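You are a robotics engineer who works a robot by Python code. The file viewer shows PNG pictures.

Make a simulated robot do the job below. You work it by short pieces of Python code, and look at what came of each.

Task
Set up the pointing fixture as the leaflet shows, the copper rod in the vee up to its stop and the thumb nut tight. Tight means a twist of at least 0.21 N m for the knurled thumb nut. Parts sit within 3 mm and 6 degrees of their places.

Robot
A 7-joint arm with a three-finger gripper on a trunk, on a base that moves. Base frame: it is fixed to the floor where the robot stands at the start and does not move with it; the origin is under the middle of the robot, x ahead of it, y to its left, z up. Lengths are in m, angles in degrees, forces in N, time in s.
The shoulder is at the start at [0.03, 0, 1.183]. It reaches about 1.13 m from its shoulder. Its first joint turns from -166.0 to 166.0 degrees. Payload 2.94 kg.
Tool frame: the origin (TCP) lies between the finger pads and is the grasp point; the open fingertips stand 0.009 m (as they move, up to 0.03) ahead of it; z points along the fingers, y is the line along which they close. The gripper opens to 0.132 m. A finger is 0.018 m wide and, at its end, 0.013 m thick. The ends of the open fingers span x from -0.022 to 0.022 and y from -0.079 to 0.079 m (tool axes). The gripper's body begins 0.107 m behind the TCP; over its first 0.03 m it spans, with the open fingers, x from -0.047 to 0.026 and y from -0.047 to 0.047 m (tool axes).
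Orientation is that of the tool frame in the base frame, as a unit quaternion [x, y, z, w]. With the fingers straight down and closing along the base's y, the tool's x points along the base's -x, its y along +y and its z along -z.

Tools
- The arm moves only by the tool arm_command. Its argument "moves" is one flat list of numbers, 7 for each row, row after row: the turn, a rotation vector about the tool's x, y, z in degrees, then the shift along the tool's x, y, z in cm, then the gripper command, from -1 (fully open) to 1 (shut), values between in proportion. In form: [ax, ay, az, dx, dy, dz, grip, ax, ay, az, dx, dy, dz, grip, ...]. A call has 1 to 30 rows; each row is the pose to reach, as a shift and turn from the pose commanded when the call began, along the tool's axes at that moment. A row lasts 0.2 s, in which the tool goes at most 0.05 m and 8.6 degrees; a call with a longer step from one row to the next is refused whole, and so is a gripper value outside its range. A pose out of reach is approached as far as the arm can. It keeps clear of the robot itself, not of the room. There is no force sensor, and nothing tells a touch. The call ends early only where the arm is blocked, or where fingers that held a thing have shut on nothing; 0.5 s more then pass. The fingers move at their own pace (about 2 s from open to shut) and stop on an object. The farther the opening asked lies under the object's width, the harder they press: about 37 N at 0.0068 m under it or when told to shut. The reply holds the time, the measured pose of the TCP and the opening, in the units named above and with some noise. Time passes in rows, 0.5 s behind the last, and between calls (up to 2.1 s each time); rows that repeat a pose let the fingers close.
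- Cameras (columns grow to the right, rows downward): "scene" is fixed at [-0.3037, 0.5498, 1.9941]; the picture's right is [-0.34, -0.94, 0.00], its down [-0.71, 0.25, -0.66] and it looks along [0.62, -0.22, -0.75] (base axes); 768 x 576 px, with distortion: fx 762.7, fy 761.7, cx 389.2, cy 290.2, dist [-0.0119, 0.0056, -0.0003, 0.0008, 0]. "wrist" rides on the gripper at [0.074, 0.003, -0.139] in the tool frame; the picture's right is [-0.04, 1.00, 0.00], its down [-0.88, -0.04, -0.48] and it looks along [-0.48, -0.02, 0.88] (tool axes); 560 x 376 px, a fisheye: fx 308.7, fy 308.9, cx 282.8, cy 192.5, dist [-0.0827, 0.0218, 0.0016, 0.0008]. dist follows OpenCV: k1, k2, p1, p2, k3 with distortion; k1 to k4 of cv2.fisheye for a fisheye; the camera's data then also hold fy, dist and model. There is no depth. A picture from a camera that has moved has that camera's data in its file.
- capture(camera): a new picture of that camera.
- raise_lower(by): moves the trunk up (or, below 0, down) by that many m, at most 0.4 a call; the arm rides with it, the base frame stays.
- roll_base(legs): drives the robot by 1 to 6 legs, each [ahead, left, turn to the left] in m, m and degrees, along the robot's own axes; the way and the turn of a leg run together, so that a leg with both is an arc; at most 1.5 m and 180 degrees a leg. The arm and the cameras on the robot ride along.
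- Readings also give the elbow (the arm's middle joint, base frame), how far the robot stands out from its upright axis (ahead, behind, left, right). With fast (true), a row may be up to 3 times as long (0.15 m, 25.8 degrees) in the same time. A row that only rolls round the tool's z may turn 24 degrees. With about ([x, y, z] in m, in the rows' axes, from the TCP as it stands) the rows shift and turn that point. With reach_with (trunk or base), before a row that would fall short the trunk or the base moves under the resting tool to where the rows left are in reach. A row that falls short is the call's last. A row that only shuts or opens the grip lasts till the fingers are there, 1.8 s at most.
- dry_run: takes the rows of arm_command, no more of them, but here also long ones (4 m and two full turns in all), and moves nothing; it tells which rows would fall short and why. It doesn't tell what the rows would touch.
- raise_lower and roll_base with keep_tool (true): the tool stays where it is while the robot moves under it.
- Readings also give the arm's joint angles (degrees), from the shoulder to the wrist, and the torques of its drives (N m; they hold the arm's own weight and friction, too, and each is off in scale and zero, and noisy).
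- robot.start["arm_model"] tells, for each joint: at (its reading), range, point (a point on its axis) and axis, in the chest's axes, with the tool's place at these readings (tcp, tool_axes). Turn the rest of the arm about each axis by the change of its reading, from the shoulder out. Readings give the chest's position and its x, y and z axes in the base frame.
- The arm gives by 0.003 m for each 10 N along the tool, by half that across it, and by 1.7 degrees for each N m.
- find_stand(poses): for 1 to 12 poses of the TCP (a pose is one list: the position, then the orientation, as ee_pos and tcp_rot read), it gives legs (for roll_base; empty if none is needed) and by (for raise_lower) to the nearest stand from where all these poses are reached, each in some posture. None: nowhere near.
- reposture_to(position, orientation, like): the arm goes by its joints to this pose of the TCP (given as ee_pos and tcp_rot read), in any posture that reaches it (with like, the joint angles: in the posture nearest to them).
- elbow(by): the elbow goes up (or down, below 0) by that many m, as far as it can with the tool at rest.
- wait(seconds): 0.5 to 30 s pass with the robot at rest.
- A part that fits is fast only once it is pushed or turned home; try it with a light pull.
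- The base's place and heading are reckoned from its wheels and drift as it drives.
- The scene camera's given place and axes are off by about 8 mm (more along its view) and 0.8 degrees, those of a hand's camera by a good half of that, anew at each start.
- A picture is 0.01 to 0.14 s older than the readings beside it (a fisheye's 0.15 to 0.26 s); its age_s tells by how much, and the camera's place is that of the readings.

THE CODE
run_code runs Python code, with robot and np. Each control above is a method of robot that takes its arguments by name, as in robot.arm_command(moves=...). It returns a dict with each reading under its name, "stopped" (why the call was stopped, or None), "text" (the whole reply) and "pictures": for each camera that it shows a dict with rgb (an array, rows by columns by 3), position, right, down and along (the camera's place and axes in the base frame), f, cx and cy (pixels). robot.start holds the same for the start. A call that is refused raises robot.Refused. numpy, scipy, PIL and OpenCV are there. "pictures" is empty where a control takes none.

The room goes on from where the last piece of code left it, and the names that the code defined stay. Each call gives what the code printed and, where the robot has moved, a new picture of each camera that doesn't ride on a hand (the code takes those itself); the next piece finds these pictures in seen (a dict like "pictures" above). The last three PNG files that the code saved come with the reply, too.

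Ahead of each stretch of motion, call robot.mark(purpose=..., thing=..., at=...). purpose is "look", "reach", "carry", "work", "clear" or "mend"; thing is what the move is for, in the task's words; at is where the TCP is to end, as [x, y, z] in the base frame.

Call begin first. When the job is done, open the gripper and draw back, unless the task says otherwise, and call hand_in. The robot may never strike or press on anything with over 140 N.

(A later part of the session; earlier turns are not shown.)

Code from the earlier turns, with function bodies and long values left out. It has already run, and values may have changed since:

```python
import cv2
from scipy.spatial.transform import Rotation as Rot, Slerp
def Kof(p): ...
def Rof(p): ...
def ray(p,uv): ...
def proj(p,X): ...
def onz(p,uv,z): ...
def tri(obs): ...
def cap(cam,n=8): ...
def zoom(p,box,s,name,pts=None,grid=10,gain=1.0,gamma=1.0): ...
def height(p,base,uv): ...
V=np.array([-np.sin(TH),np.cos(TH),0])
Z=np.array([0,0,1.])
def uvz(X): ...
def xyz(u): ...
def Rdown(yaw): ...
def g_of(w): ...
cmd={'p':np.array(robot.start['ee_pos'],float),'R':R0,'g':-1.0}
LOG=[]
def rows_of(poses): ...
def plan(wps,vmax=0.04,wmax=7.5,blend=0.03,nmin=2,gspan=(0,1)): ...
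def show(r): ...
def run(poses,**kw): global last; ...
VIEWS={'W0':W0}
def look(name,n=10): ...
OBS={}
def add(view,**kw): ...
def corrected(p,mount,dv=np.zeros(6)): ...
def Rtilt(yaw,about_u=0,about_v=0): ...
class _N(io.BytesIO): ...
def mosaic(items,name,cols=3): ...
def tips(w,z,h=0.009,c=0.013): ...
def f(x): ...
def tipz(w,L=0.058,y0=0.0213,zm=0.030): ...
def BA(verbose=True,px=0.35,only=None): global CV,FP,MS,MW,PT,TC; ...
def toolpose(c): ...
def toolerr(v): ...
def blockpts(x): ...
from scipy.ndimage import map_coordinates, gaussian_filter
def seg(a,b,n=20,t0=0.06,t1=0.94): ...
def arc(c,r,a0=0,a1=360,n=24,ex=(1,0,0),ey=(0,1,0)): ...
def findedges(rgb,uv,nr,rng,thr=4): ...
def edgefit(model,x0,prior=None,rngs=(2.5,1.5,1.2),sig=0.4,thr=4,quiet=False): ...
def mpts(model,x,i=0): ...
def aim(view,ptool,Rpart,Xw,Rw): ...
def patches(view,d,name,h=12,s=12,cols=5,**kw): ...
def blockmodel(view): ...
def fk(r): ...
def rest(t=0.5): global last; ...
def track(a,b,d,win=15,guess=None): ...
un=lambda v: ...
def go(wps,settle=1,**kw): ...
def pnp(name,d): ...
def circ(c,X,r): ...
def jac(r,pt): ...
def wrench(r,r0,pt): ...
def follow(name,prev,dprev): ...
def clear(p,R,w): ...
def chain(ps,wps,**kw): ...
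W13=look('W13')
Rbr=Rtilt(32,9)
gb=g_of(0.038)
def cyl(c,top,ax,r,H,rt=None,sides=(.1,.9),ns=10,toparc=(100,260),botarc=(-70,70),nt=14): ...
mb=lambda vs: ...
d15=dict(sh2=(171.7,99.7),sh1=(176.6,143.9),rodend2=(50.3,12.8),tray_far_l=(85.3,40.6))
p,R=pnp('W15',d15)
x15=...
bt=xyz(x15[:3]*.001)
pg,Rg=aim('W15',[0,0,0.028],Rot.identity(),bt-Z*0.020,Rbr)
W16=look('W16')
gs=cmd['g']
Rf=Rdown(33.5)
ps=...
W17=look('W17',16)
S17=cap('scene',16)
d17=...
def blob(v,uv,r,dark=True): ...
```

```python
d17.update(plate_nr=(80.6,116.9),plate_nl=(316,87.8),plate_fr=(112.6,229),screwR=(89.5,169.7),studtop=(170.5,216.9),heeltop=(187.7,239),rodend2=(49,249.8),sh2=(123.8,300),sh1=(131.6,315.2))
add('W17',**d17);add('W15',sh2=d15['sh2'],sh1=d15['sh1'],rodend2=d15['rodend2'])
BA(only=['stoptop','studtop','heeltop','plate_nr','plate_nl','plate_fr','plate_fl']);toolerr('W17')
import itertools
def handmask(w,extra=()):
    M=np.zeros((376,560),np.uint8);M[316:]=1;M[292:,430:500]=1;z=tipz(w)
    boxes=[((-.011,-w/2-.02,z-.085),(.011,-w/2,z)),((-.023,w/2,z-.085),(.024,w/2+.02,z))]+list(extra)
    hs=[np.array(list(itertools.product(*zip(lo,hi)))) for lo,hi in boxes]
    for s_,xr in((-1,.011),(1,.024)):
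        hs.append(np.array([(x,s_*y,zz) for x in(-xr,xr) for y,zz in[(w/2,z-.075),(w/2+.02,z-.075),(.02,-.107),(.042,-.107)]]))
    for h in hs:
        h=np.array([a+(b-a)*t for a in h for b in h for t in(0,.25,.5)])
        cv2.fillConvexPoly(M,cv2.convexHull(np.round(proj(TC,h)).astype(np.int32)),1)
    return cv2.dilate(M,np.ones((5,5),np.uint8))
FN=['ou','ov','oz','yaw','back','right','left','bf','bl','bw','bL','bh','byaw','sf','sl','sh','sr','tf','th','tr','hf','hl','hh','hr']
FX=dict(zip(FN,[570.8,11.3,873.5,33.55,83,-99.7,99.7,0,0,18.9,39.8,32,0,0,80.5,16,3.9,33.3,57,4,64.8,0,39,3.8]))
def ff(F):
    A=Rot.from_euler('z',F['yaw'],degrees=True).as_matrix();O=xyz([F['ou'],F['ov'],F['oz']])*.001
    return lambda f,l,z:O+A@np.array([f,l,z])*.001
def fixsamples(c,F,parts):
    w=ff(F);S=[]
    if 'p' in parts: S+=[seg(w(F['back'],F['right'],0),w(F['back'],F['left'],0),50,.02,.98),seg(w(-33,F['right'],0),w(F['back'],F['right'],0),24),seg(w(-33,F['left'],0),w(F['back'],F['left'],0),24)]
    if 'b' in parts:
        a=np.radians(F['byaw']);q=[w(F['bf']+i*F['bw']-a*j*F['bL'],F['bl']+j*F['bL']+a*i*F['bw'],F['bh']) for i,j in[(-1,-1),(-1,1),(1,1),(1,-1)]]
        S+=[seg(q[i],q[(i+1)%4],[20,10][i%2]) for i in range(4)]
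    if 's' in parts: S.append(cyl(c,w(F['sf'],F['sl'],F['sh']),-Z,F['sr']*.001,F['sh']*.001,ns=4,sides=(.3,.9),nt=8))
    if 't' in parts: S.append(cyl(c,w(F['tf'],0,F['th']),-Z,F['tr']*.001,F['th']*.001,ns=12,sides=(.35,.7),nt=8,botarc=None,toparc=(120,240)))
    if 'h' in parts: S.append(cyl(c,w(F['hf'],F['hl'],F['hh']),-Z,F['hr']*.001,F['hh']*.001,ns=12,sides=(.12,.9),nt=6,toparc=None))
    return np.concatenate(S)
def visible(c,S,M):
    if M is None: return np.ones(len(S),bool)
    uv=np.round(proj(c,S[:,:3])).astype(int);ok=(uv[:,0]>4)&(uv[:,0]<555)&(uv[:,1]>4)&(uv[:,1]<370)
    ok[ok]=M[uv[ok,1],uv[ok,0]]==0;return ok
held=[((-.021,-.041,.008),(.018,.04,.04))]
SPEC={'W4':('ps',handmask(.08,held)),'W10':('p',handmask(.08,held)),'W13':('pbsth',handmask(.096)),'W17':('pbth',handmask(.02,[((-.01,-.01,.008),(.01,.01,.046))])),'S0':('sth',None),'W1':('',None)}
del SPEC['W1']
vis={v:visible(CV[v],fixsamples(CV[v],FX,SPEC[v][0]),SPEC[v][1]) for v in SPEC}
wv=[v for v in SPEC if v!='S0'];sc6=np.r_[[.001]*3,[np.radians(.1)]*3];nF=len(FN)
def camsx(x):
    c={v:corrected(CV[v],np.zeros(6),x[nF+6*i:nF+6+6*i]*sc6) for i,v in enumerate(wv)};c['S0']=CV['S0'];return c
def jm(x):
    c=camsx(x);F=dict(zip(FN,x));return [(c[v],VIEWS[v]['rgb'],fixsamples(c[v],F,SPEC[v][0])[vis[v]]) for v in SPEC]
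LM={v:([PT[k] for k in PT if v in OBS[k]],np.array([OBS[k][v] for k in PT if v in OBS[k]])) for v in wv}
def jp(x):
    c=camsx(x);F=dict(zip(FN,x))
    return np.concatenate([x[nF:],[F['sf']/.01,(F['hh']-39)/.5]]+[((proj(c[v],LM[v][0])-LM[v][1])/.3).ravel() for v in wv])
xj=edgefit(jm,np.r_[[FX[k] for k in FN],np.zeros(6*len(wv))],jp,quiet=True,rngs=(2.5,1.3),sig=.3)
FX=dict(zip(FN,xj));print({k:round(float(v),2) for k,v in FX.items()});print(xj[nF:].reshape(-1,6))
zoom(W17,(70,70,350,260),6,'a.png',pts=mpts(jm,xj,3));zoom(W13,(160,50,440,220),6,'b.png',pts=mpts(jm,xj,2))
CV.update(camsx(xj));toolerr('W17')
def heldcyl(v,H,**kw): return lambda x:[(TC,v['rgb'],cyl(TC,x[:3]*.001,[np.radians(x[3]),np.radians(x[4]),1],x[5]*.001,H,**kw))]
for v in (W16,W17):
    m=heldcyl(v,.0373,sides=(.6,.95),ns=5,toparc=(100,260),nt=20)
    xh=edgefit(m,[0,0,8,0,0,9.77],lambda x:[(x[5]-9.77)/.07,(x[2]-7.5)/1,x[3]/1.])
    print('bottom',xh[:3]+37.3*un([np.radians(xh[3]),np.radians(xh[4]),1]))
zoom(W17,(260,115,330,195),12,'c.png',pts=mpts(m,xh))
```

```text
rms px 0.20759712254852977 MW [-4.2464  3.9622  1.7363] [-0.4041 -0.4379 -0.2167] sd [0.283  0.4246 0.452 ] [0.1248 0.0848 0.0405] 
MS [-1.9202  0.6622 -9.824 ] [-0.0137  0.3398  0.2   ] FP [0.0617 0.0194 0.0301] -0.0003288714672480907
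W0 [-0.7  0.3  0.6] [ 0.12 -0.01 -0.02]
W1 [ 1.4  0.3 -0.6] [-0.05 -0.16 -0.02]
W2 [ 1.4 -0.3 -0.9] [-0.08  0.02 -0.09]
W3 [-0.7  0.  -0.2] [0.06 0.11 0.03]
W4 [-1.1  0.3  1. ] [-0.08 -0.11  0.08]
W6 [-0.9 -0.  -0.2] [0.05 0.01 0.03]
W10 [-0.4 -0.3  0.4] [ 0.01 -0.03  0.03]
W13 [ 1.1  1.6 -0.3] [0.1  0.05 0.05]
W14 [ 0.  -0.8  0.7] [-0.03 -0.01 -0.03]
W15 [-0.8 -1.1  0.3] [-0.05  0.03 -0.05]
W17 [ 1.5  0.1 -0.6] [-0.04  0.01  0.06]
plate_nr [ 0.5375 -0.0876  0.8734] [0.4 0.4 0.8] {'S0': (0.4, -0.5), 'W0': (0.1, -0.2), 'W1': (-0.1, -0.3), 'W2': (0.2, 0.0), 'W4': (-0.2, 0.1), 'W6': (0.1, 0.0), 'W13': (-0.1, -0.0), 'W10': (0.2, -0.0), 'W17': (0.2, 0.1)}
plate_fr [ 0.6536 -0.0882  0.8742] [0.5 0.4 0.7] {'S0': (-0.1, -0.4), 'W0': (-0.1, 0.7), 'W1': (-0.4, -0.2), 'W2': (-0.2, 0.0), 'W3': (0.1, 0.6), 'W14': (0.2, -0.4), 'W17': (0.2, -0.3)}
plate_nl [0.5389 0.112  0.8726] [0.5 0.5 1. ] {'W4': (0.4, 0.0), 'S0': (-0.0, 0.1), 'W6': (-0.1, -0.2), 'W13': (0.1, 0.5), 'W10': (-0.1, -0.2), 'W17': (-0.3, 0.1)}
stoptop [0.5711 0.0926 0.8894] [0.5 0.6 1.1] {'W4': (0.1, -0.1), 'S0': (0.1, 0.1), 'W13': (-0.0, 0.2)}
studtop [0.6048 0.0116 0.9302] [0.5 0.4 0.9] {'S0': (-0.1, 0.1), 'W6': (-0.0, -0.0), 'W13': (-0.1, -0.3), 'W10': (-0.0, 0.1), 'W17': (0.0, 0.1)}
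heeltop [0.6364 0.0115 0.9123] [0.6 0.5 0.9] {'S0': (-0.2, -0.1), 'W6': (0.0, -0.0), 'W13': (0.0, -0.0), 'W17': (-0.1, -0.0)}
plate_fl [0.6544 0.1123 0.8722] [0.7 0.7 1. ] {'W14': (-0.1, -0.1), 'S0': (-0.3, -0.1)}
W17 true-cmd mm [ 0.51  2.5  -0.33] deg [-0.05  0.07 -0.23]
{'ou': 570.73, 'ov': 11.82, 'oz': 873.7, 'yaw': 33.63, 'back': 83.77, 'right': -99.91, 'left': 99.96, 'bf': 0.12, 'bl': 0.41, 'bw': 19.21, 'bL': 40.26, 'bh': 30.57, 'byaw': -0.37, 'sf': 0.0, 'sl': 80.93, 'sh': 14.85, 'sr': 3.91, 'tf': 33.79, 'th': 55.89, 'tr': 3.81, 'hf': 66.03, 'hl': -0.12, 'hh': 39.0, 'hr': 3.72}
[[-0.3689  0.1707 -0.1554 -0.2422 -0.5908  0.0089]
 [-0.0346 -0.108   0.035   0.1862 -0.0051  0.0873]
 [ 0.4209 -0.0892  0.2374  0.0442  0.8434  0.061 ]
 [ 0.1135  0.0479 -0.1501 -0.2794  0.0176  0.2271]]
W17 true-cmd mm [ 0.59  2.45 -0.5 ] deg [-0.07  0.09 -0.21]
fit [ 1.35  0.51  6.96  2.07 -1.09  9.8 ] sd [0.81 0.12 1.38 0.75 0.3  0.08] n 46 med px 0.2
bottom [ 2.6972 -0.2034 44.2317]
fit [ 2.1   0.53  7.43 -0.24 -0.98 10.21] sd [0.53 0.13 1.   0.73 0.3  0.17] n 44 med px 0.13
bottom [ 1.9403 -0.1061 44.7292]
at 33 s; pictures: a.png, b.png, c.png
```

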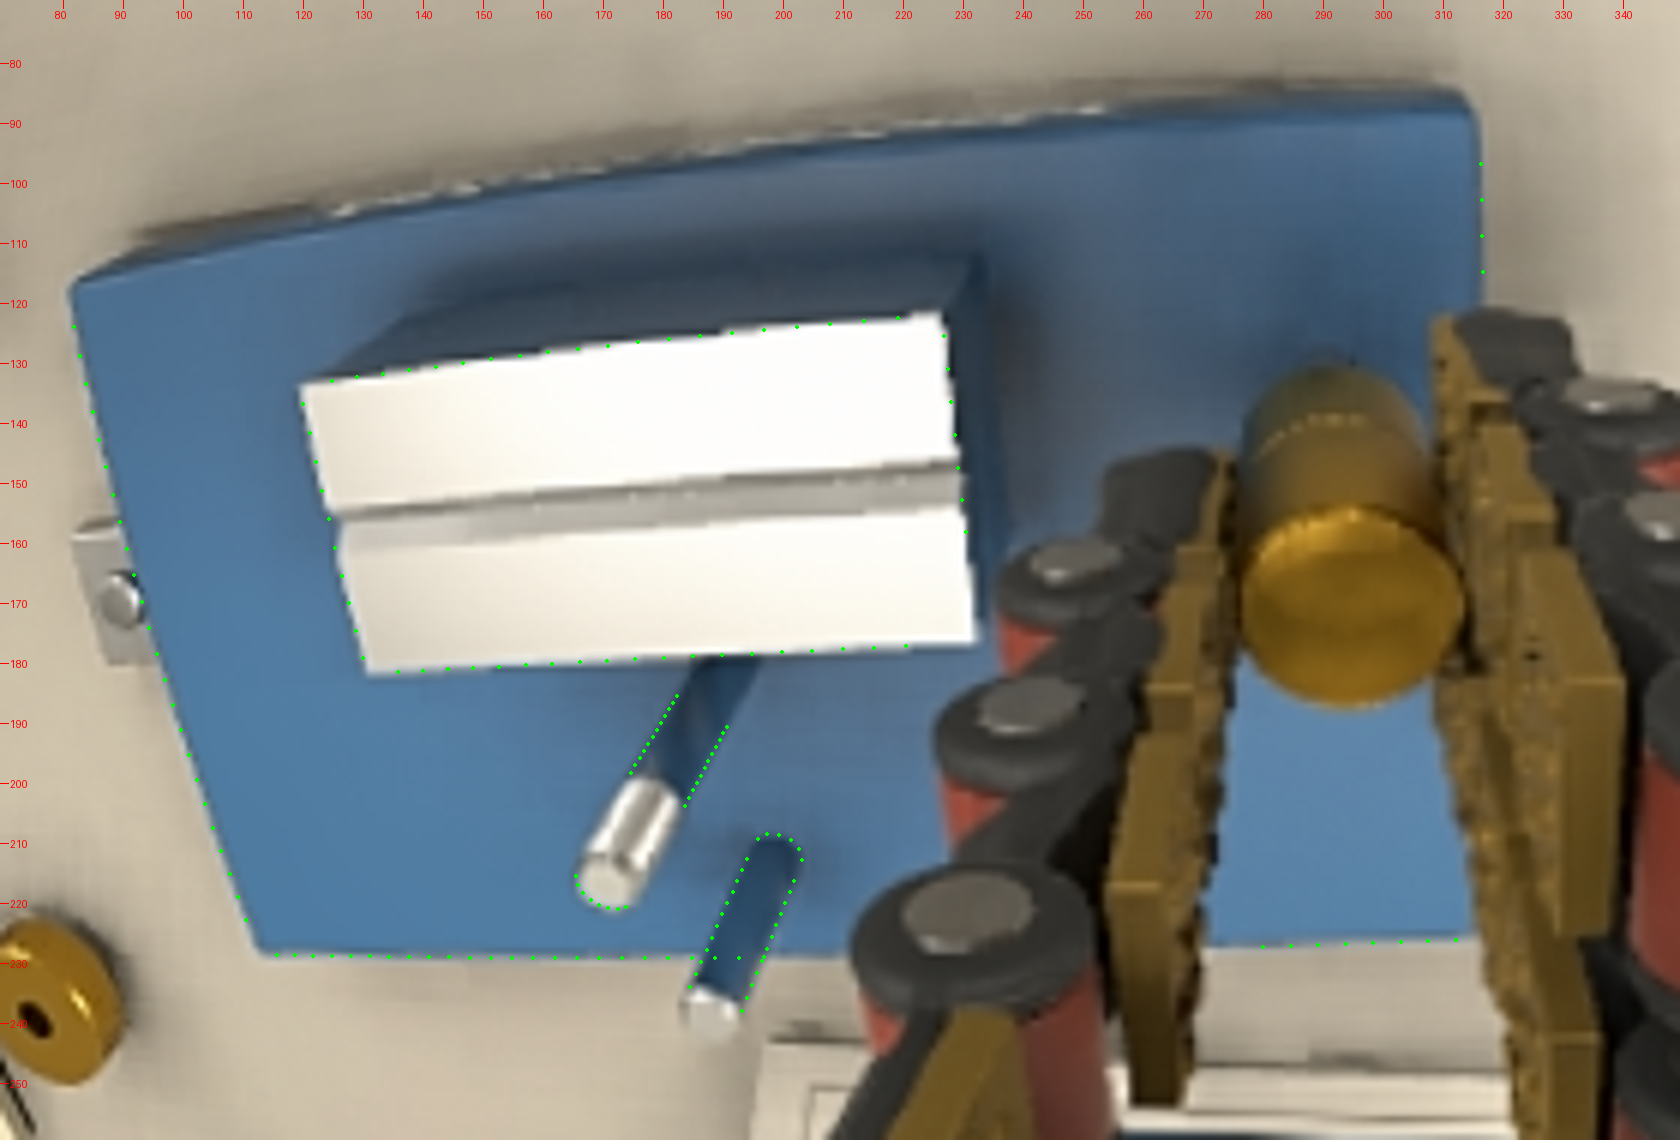

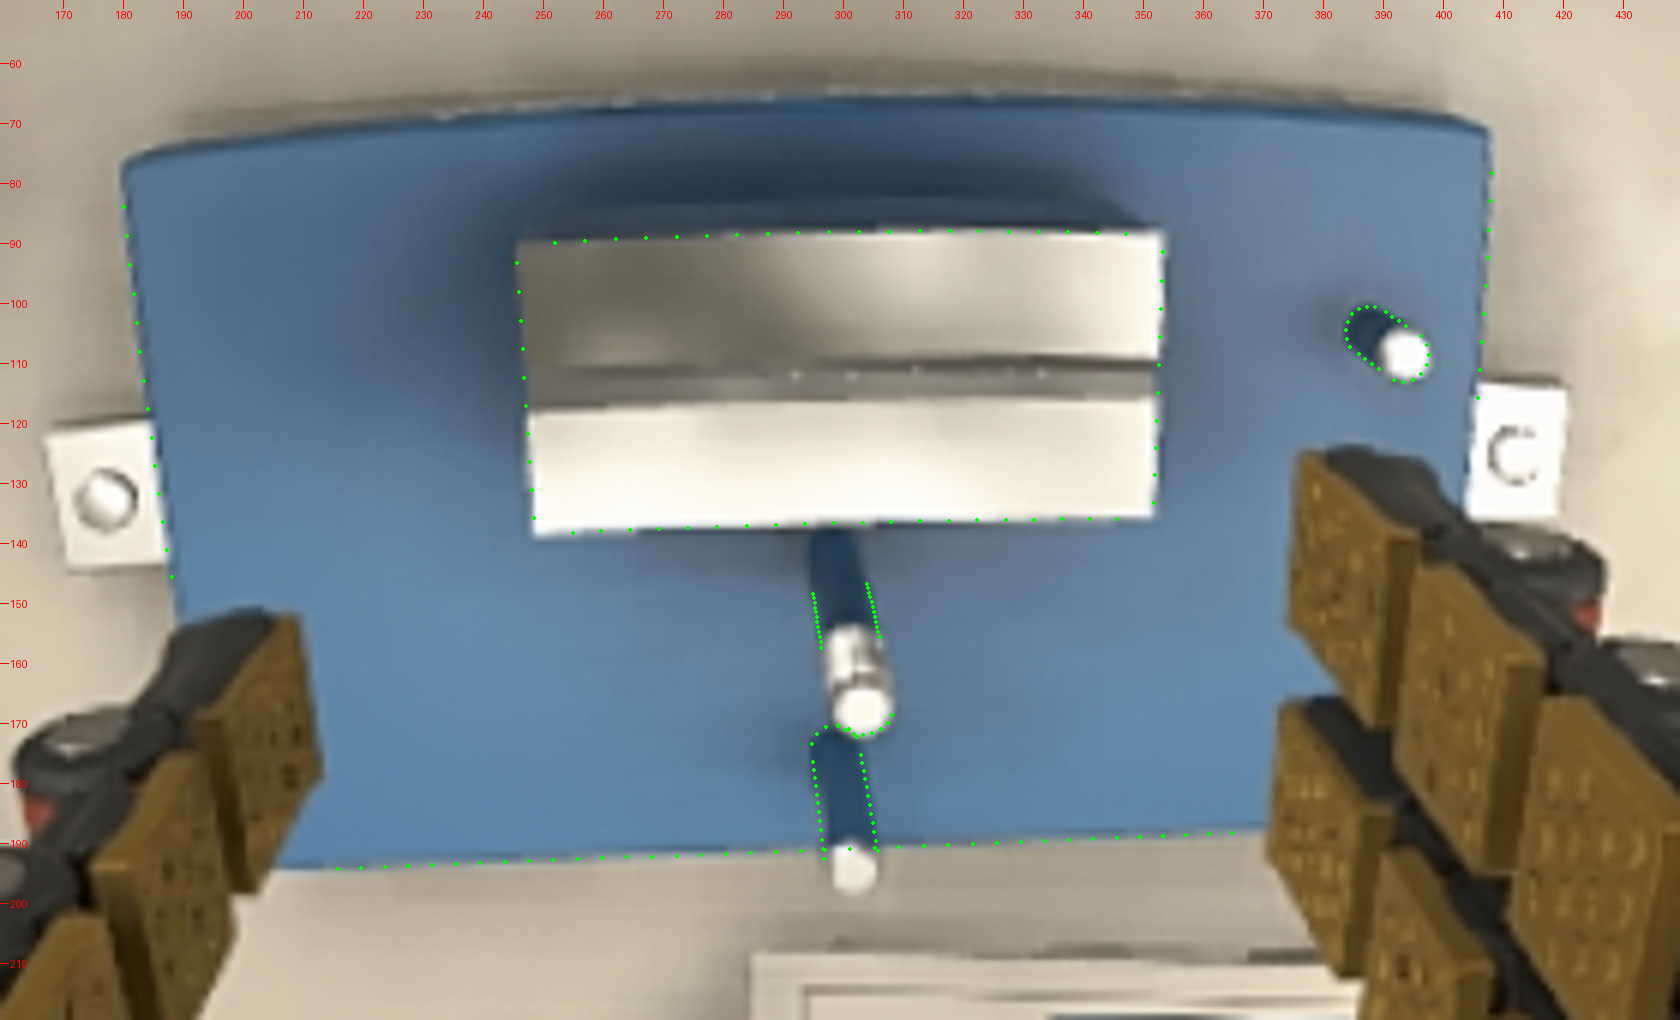

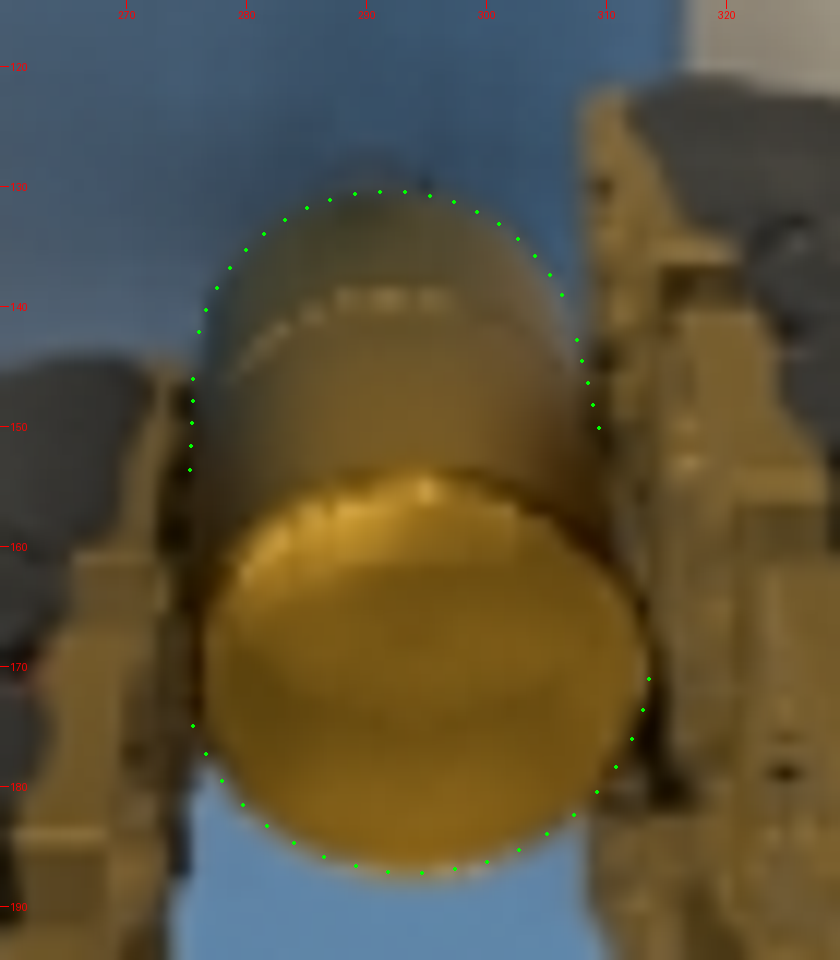

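```python
def fx(X):
    w=ff(FX);O=w(0,0,0);return Rot.from_euler('z',FX['yaw'],degrees=True).inv().apply(np.array(X)-O)*1000
wf=ff(FX);Rf=Rdown(FX['yaw'])
def locate(name,parts,mask,extra=None,draw=None):
    v=VIEWS[name];sc=np.r_[[.0015]*3,[np.radians(.1)]*3];c0=corrected(v,MW)
    def smp(c):
        S=fixsamples(c,FX,parts)
        return np.r_[S,extra(c)] if extra else S
    ok=visible(c0,smp(c0),mask)
    # coarse: best gradient overlap over small shifts
    G=np.sqrt(sum(gaussian_filter(v['rgb'][:,:,k],1.0,order=o)**2 for k in range(3) for o in((0,1),(1,0))));G=np.sqrt(G);P=smp(c0)[ok,:3]
    best=max(itertools.product(np.arange(-3.6,3.7,.9),repeat=3),key=lambda d:map_coordinates(G,proj(c0,P-np.array(d)*.001).T[::-1],order=1).mean())
    m=lambda x:[(c,v['rgb'],smp(c)[ok]) for c in [corrected(v,MW,x*sc)]]
    x=edgefit(m,np.r_[np.array(best)/1.5,0,0,0],lambda x:x,rngs=(2,1.2),sig=.3)
    CV[name]=corrected(v,MW,x*sc);toolerr(name)
    if draw: zoom(v,(0,0,560,376),3,draw,pts=mpts(m,x),grid=20)
    return toolpose(CV[name])
hb=np.array([.0023,-.00015,.0445]);Rhb=Rot.from_rotvec([0.8,0.3,0],degrees=True)
p,R=toolpose(CV['W17']);print('now',fx(p+R.apply(hb)))
ph,Rh=aim('W17',hb,Rhb,wf(0,80.95,17.5),Rf)
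go([(ph-V*.0005,Rh,gs)],vmax=0.008)
W18=look('W18');Mb=handmask(.02,[((-.01,-.01,.008),(.013,.01,.046))])
p,R=locate('W18','pbth',Mb,draw='a.png');print('now',fx(p+R.apply(hb)),uvz((R*Rhb*Rf.inv()).as_rotvec(degrees=True)))
```

```text
now [-1.0265 80.9465 31.2984]
t 33.9 stopped None uvz [0.5699 0.0905 0.9379] err mm [-2.8  1.1  1.7] rot err [ 0.19 -0.06 -0.01] w 0.0196
   q [-44.7, 16.9, 32.6, 92.8, 1.5, 37.0, 9.7] tau [0.35, -25.43, -20.86, -10.0, 0.1, 0.02, 0.07] chest z 1.1827
fit [ 0.28  1.15  0.77 -3.17  0.09  1.61] sd [0.12 0.19 0.18 0.65 0.61 0.64] n 160 med px 0.17
W18 true-cmd mm [-0.2   2.71  1.99] deg [-0.17  0.32 -0.04]
now [-0.9808 80.6209 20.0012] [-0.1006  0.2367  0.1652]
at 34 s; pictures: scene, a.png
```

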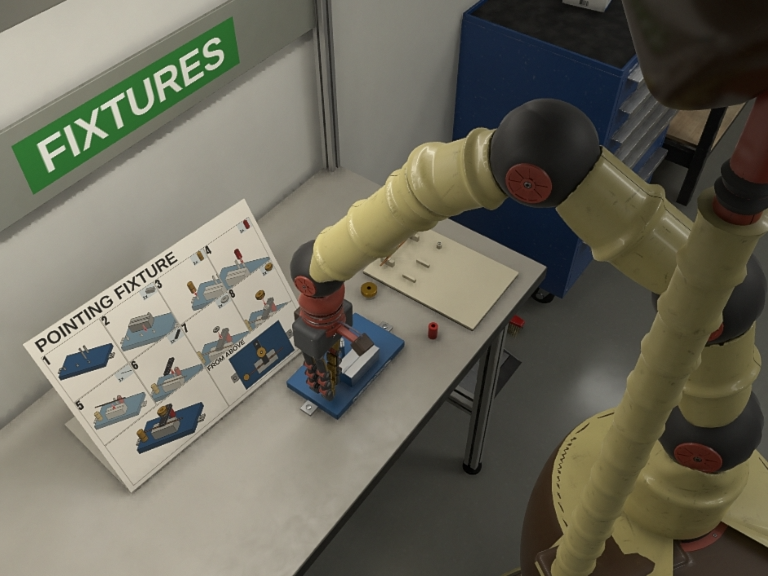

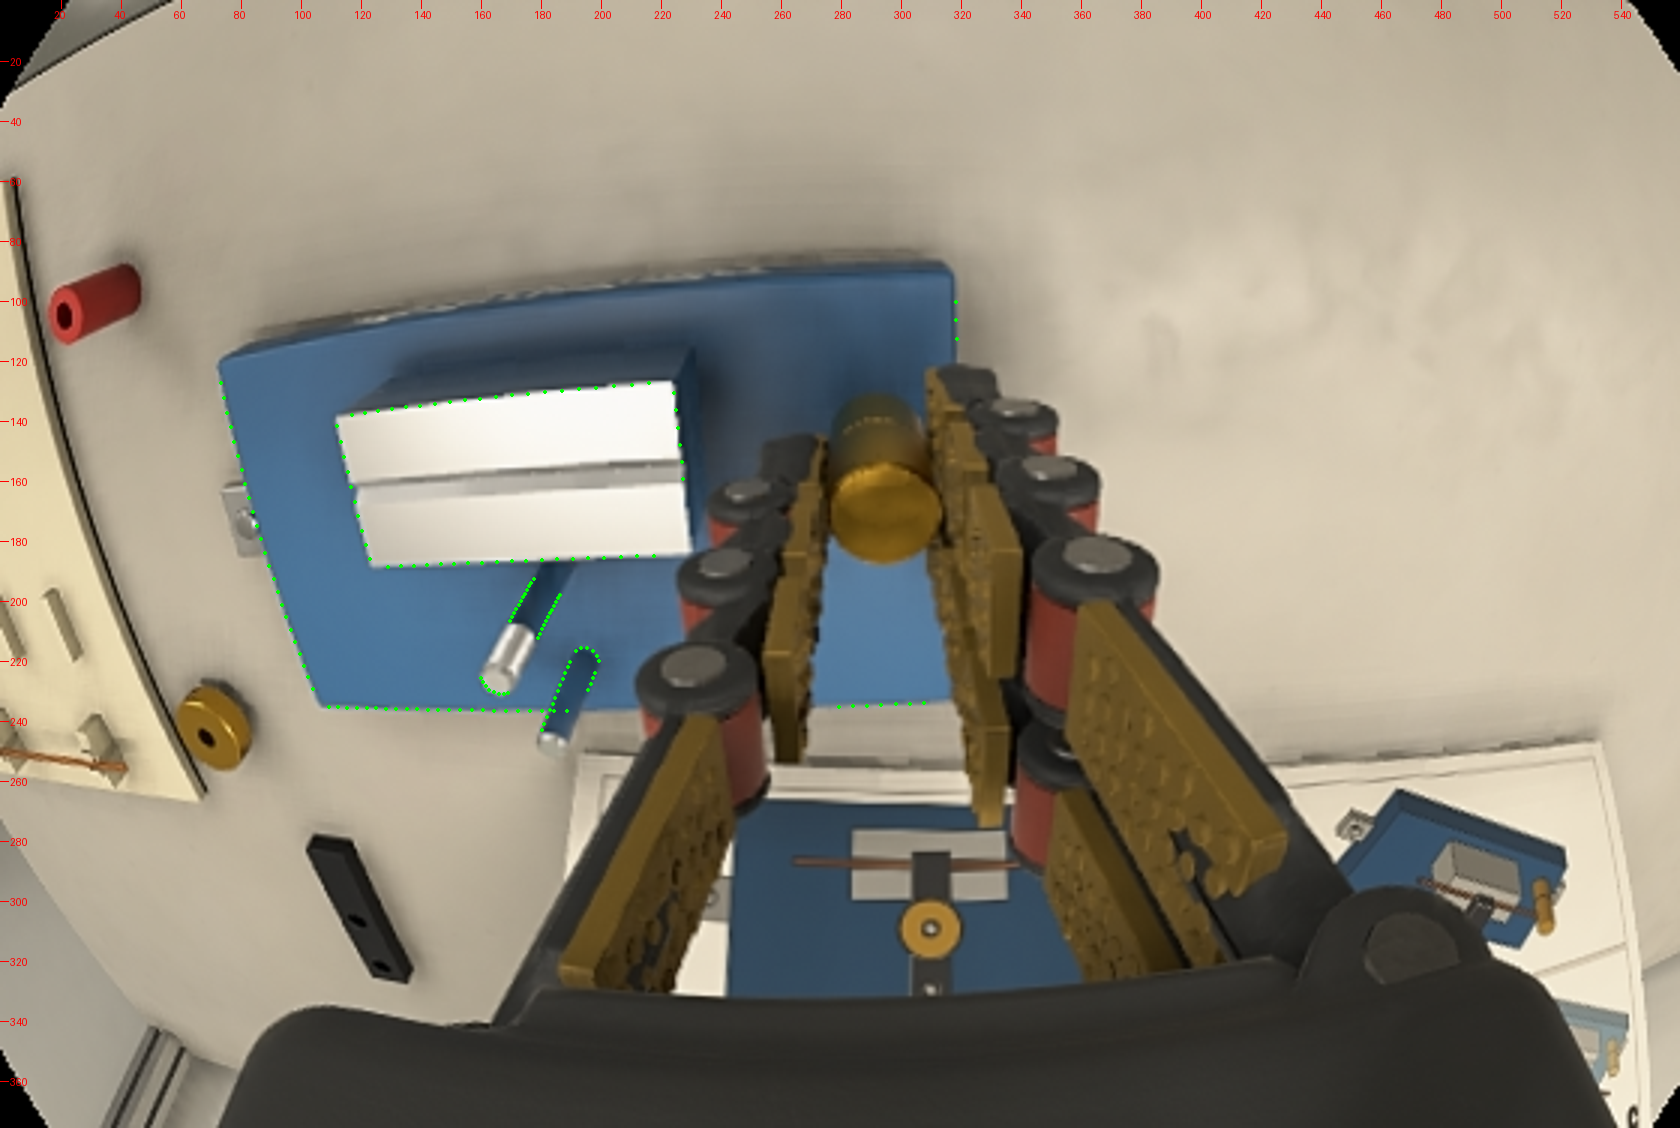

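```python
Af=Rot.from_euler('z',FX['yaw'],degrees=True).as_matrix()
def rel(ds,g=None,R=None):
    p0=cmd['p'].copy();return run([(p0+Af@np.array(d,float)*.001,R or cmd['R'],cmd['g'] if g is None else g) for d in ds])
NV=[18]
def check(parts,mask,pts,ref=None,draw=None,extra=None,n=8):
    NV[0]+=1;name='W%d'%NV[0];look(name,n);p,R=locate(name,parts,mask,extra=extra,draw=draw)
    for q in pts: print('  point',np.round(fx(p+R.apply(q)),2))
    if ref: wrench(LOG[-1][1],VIEWS[ref]['r'],p+R.apply(pts[0]))
    return name,p,R
rel([(.6,.3,-1),(1,.5,-2.5),(1,.5,-4),(1,.5,-5.5),(1,.5,-7),(1,.5,-8)])
nm,p,R=check('pbth',Mb,[hb],'W18')
```

```text
t 35.6 stopped None uvz [0.5722 0.0916 0.9278] err mm [-1.5  1.7 -0.4] rot err [ 0.05 -0.13 -0.01] w 0.0196
   q [-44.7, 17.6, 33.0, 92.4, 1.4, 36.0, 9.8] tau [-1.01, -26.53, -19.24, -7.87, 0.07, 0.51, 0.1] chest z 1.1826
fit [-0.67  0.47  0.78 -0.28 -1.28  0.22] sd [0.13 0.16 0.18 0.55 0.7  0.55] n 162 med px 0.19
W19 true-cmd mm [-0.55  2.36  0.89] deg [-0.03 -0.06 -0.07]
  point [-0.03 80.88 10.89]
F uvz [ 3.8 -0.4 -0.1] M [0.21 0.62 0.03]
at 36 s; pictures: scene
```

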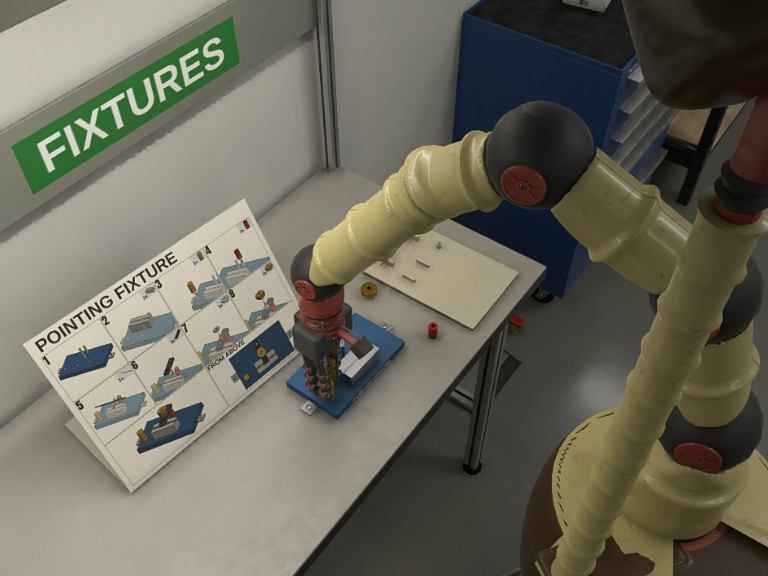

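```python
robot.mark(purpose='work',thing='brass stop',at=(cmd['p']-Z*.011).tolist())
pseat=cmd['p']-Z*.0108
rel([(.1,0,-2),(.2,0,-5),(.2,0,-8),(.2,0,-10.5),(0,0,-13),(-.4,0,-16),(-.7,0,-18)])
nm,p,R=check('pbth',Mb,[hb],'W18',draw='a.png')
m=heldcyl(VIEWS[nm],.0373,sides=(.6,.95),ns=5,toparc=(100,260),nt=20)
edgefit(m,xh,lambda x:[(x[5]-10)/.07,(x[2]-7.5)/1,x[3]/1.]);
```

```text
t 37.1 stopped None uvz [0.573  0.0915 0.9191] err mm [0.  1.7 8.9] rot err [-0.25  0.08 -0.01] w 0.0196
   q [-44.8, 19.0, 33.3, 91.6, 1.1, 35.5, 10.1] tau [-1.55, -18.13, -14.56, -6.13, 0.28, -1.11, 0.14] chest z 1.1822
fit [-0.27  0.56 -0.05  2.02  0.31  0.56] sd [0.1  0.15 0.17 0.55 0.61 0.54] n 153 med px 0.17
W20 true-cmd mm [-0.24  2.22  8.28] deg [-0.09  0.09 -0.01]
  point [-0.54 80.69  0.28]
F uvz [-1.  -2.4 16.6] M [0.2  0.67 0.06]
fit [ 1.89  0.43  7.38 -0.04 -0.58 10.01] sd [0.54 0.16 0.94 0.52 0.39 0.07] n 37 med px 0.17
at 37 s; pictures: scene, a.png
```

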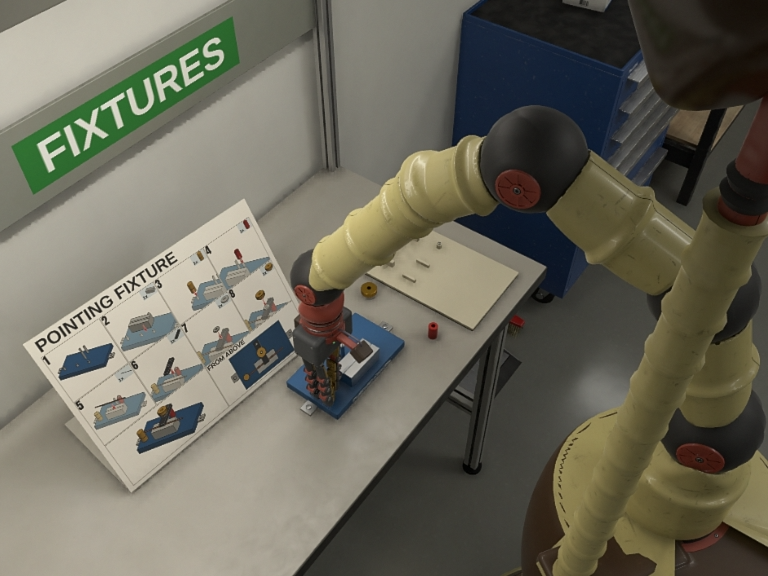

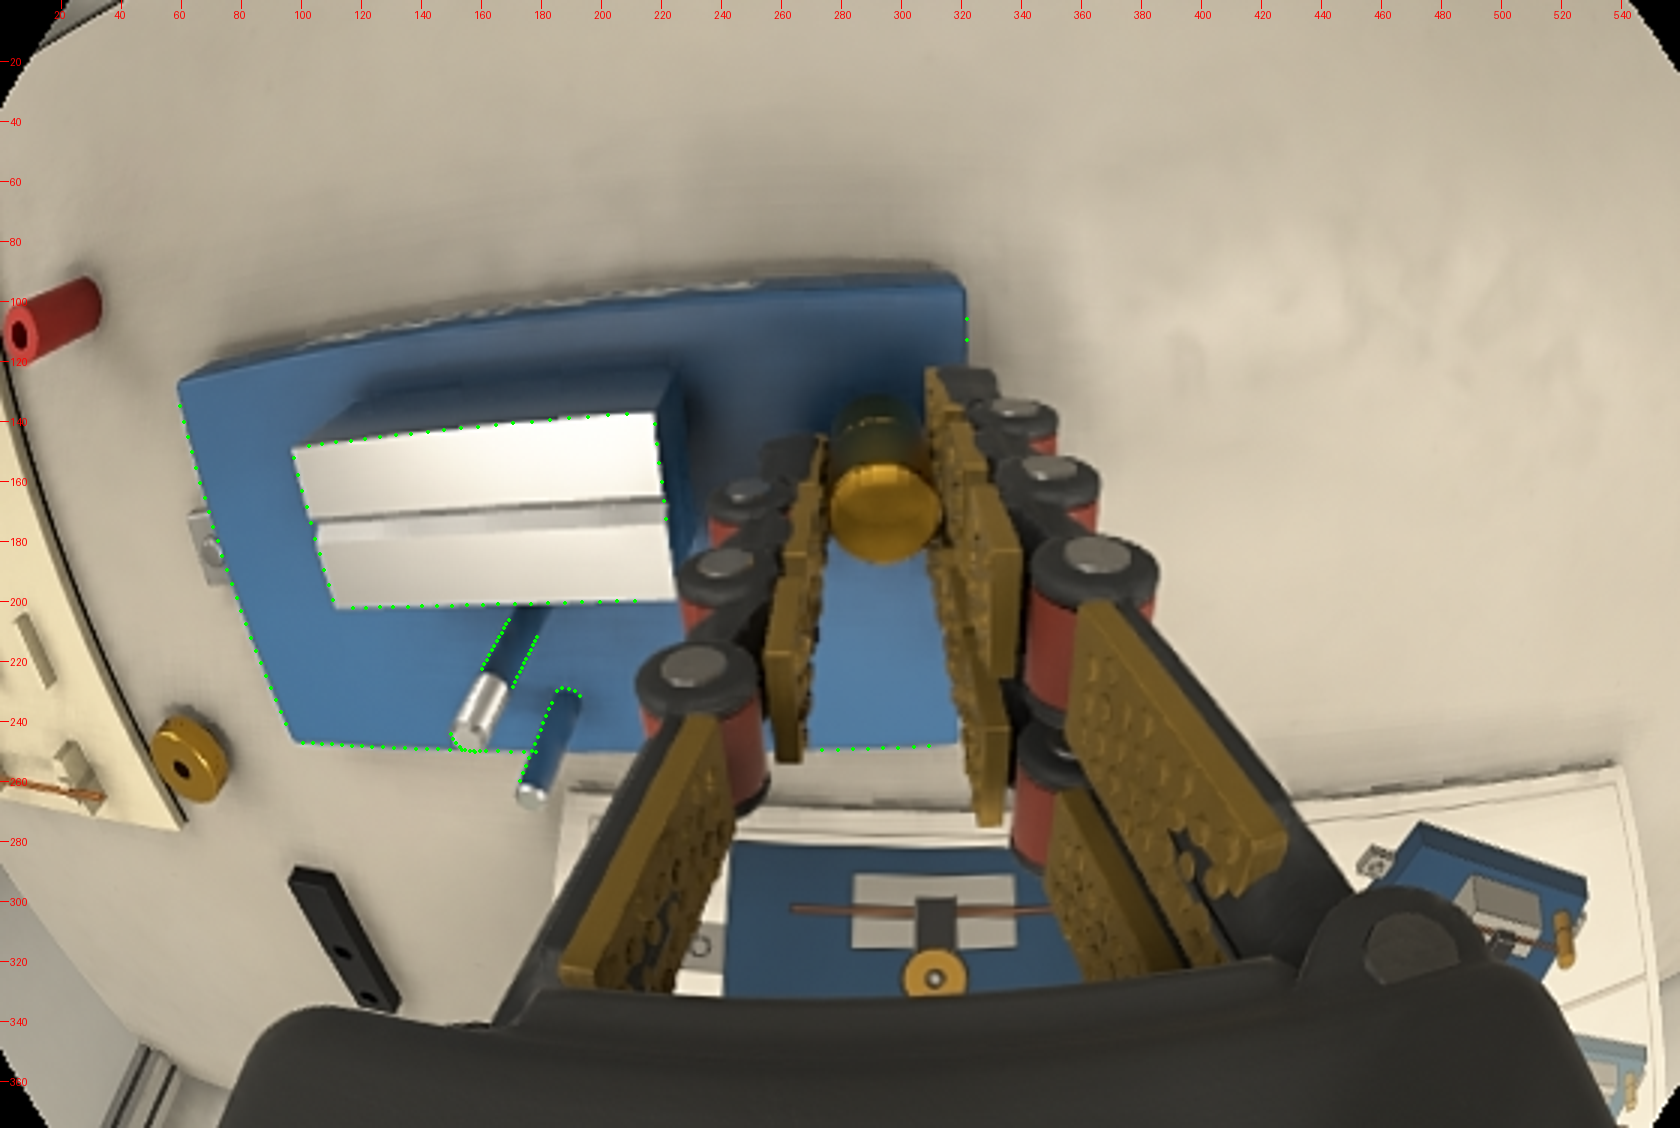

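```python
robot.mark(purpose='clear',thing='brass stop',at=(pseat+Z*.04).tolist())
g34=g_of(0.034);Rr=cmd['R']
run([(pseat-Z*.003,Rr,gs),(pseat,Rr,gs),(pseat,Rr,g34)])
rt=PT['redtop']
robot.mark(purpose='reach',thing='red sleeve',at=(rt+Z*.011).tolist())
go([(pseat+Z*.05,Rf,g34),(rt+xyz([.01,.03,.085]),Rf,g34),(rt+xyz([.001,-.0015,.040]),Rf,g34)],vmax=0.033,blend=0.025)
NV[0]+=1;nm='W%d'%NV[0];v=look(nm);print(nm)
zoom(v,(0,0,560,376),3,'a.png',grid=20,pts=proj(corrected(v,MW),list(PT.values())))
```

```text
t 38.4 stopped None uvz [0.5731 0.0923 0.9187] err mm [-0.6  2.5  1.3] rot err [-0.07  0.26 -0.12] w 0.0338
   q [-44.7, 18.8, 33.3, 91.8, 1.3, 35.6, 9.9] tau [0.09, -26.31, -20.36, -9.2, 0.02, -0.09, 0.11] chest z 1.1809
t 41.2 stopped None uvz [ 0.5087 -0.1399  0.9278] err mm [-1.2  1.2  0.8] rot err [ 0.11 -0.03  0.2 ] w 0.0338
   q [-19.5, 11.2, 35.8, 100.1, 0.3, 32.6, -14.5] tau [-0.89, -23.49, -19.66, -8.75, -0.01, -0.06, 0.13] chest z 1.1806
W21
at 41 s; pictures: scene, a.png
```

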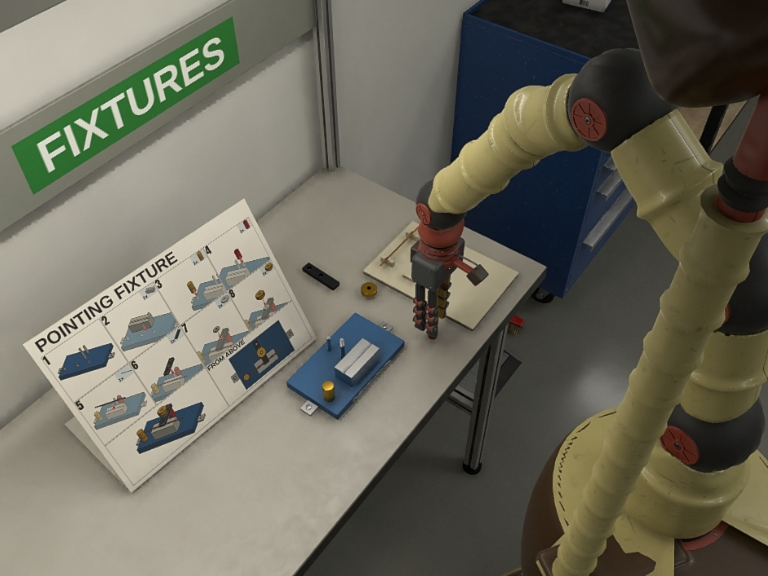

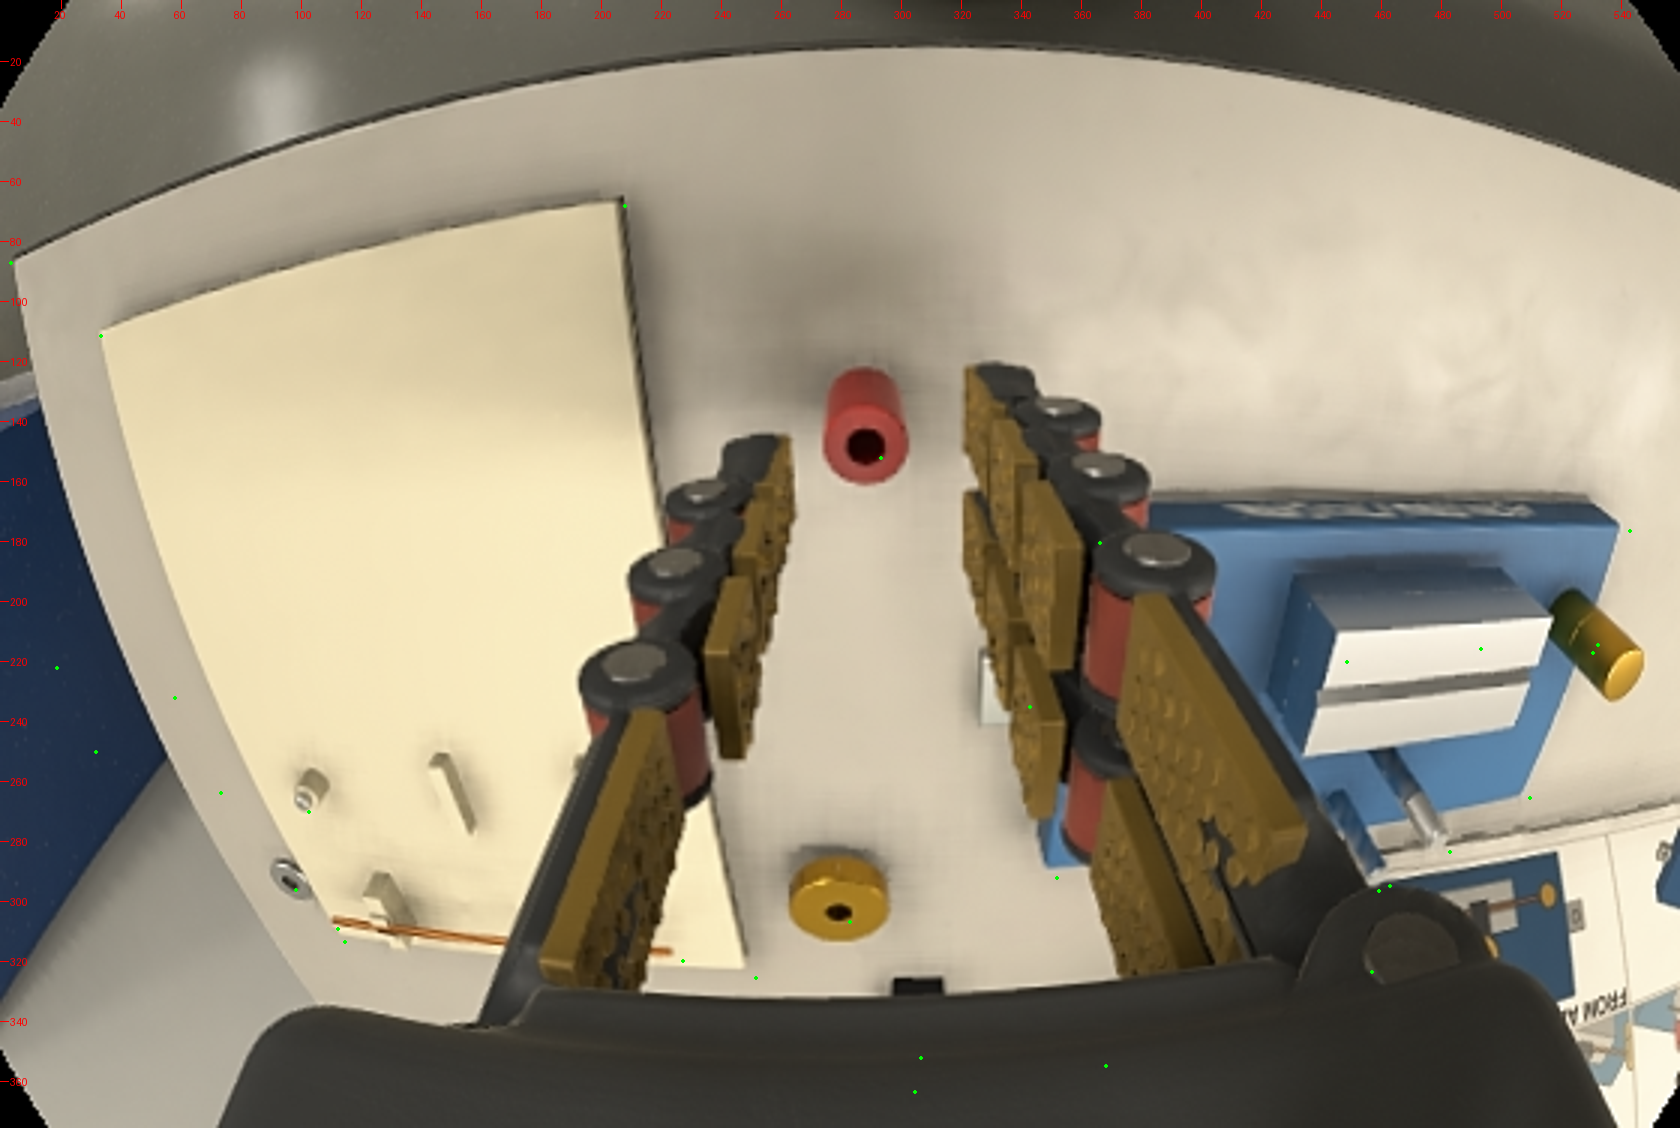

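```python
W21=VIEWS['W21']
d21=dict(redtop=blob(W21,(288.3,147.8),9),nuthole=blob(W21,(279,303.7),6),tray_near_l=(205.3,67),tray_near_r=(33,110),peg=(100.4,266.6),washer=(96,293),rodend=(110,306.3),rodend2=(223.2,317),tray_far_l=(247.3,322.4),plate_fr=(348,288.7),plate_nl=(539,173.8),plate_fl=(506.4,264),tablecorner=(3.8,86.3))
p,R=pnp('W21',d21);print(W21['age_s'])
patches(W21,d21,'a.png')
print(uvz(toolpose(corrected(W21,MW))[0]-cmd['p'])*1000,uvz(fk(last)[0]-cmd['p'])*1000)
xr=edgefit(mb(['W2','W4','W13','W17','W21','W10']),np.r_[uvz(rt)*1000,9,30])
print(R.inv().apply(xyz(xr[:3]*.001)-p))
```

```text
pnp dv [-0.29  3.06  3.69] [0.04 0.15 0.12] res {'redtop': 0.5, 'nuthole': 0.1, 'tray_near_l': 0.8, 'tray_near_r': 0.4, 'peg': 0.3, 'washer': 0.5, 'rodend': 0.2, 'rodend2': 0.6, 'tray_far_l': 0.9, 'plate_fr': 0.6, 'plate_nl': 0.6, 'plate_fl': 0.5, 'tablecorner': 0.9}
W21 true-cmd mm [-0.23  3.99  3.35] deg [0.25 0.24 0.2 ]
0.241
['redtop', 'nuthole', 'tray_near_l', 'tray_near_r', 'peg', 'washer', 'rodend', 'rodend2', 'tray_far_l', 'plate_fr', 'plate_nl', 'plate_fl', 'tablecorner']
[-1.4486  0.87   -0.2256] [-3.7338  2.1198  3.1653]
fit [ 509.03 -139.46  886.91    8.8    30.4 ] sd [0.04 0.06 0.13 0.04 0.2 ] n 286 med px 0.11
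[ 0.0005 -0.0025  0.0435]
at 41 s; pictures: a.png
```

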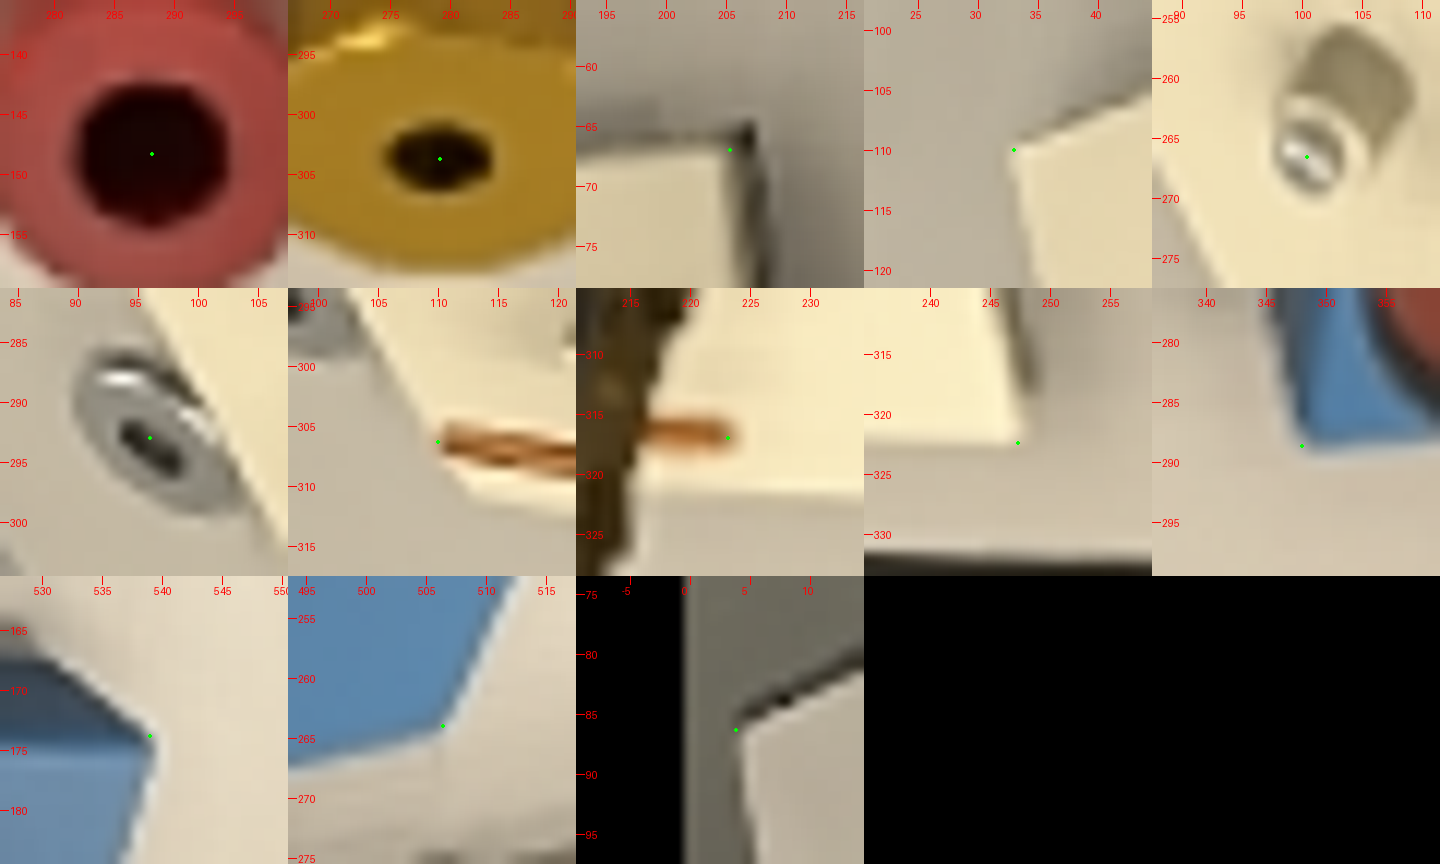

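```python
def taper(ps,start=None):
    a=ps[-2] if len(ps)>1 else (start or (cmd['p'],cmd['R'],cmd['g']));b=ps[-1];sl=Slerp([0,1],Rot.concatenate([a[1],b[1]]))
    return ps[:-1]+[(a[0]+(b[0]-a[0])*t,sl(t),b[2]) for t in(.86,.98,1)]
def go(wps,**kw): return run(taper(plan(wps,**kw)))
rt=xyz(xr[:3]*.001);pg=rt+Z*.011-xyz([-.0012,.0016,.0004])
ps=plan([(pg,Rf,g34)],vmax=0.014)
run(ps+[(pg,Rf,g_of(0.007))]);gr=cmd['g']
NV[0]+=1;nm='W%d'%NV[0];v=look(nm);print(nm)
def redm(v): return lambda x:[(TC,v['rgb'],np.r_[cyl(TC,x[:3]*.001,[np.radians(x[3]),np.radians(x[4]),1],x[5]*.001,.0304,sides=(.3,.95),ns=7,nt=20),arc(x[:3]*.001,x[6]*.001)])]
xh=edgefit(redm(v),[0,0,11,0,0,8.85,4.2],lambda x:[(x[5]-8.85)/.1,(x[2]-11)/.7,x[3]/1.])
zoom(v,(250,110,340,200),10,'a.png',pts=mpts(redm(v),xh))
```

```text
t 43.7 stopped None uvz [ 0.5083 -0.1411  0.8985] err mm [-1.9 -0.   1. ] rot err [0.03 0.11 0.2 ] w 0.0161
   q [-19.6, 13.9, 37.3, 99.0, 0.0, 29.7, -14.2] tau [-0.61, -24.35, -19.53, -7.49, -0.05, -0.02, 0.17] chest z 1.1806
W22
fit [-1.03  0.51 11.08  0.51 -0.04  8.69  4.17] sd [0.34 0.07 0.71 0.34 0.29 0.08 0.06] n 76 med px 0.15
at 44 s; pictures: scene, a.png
```

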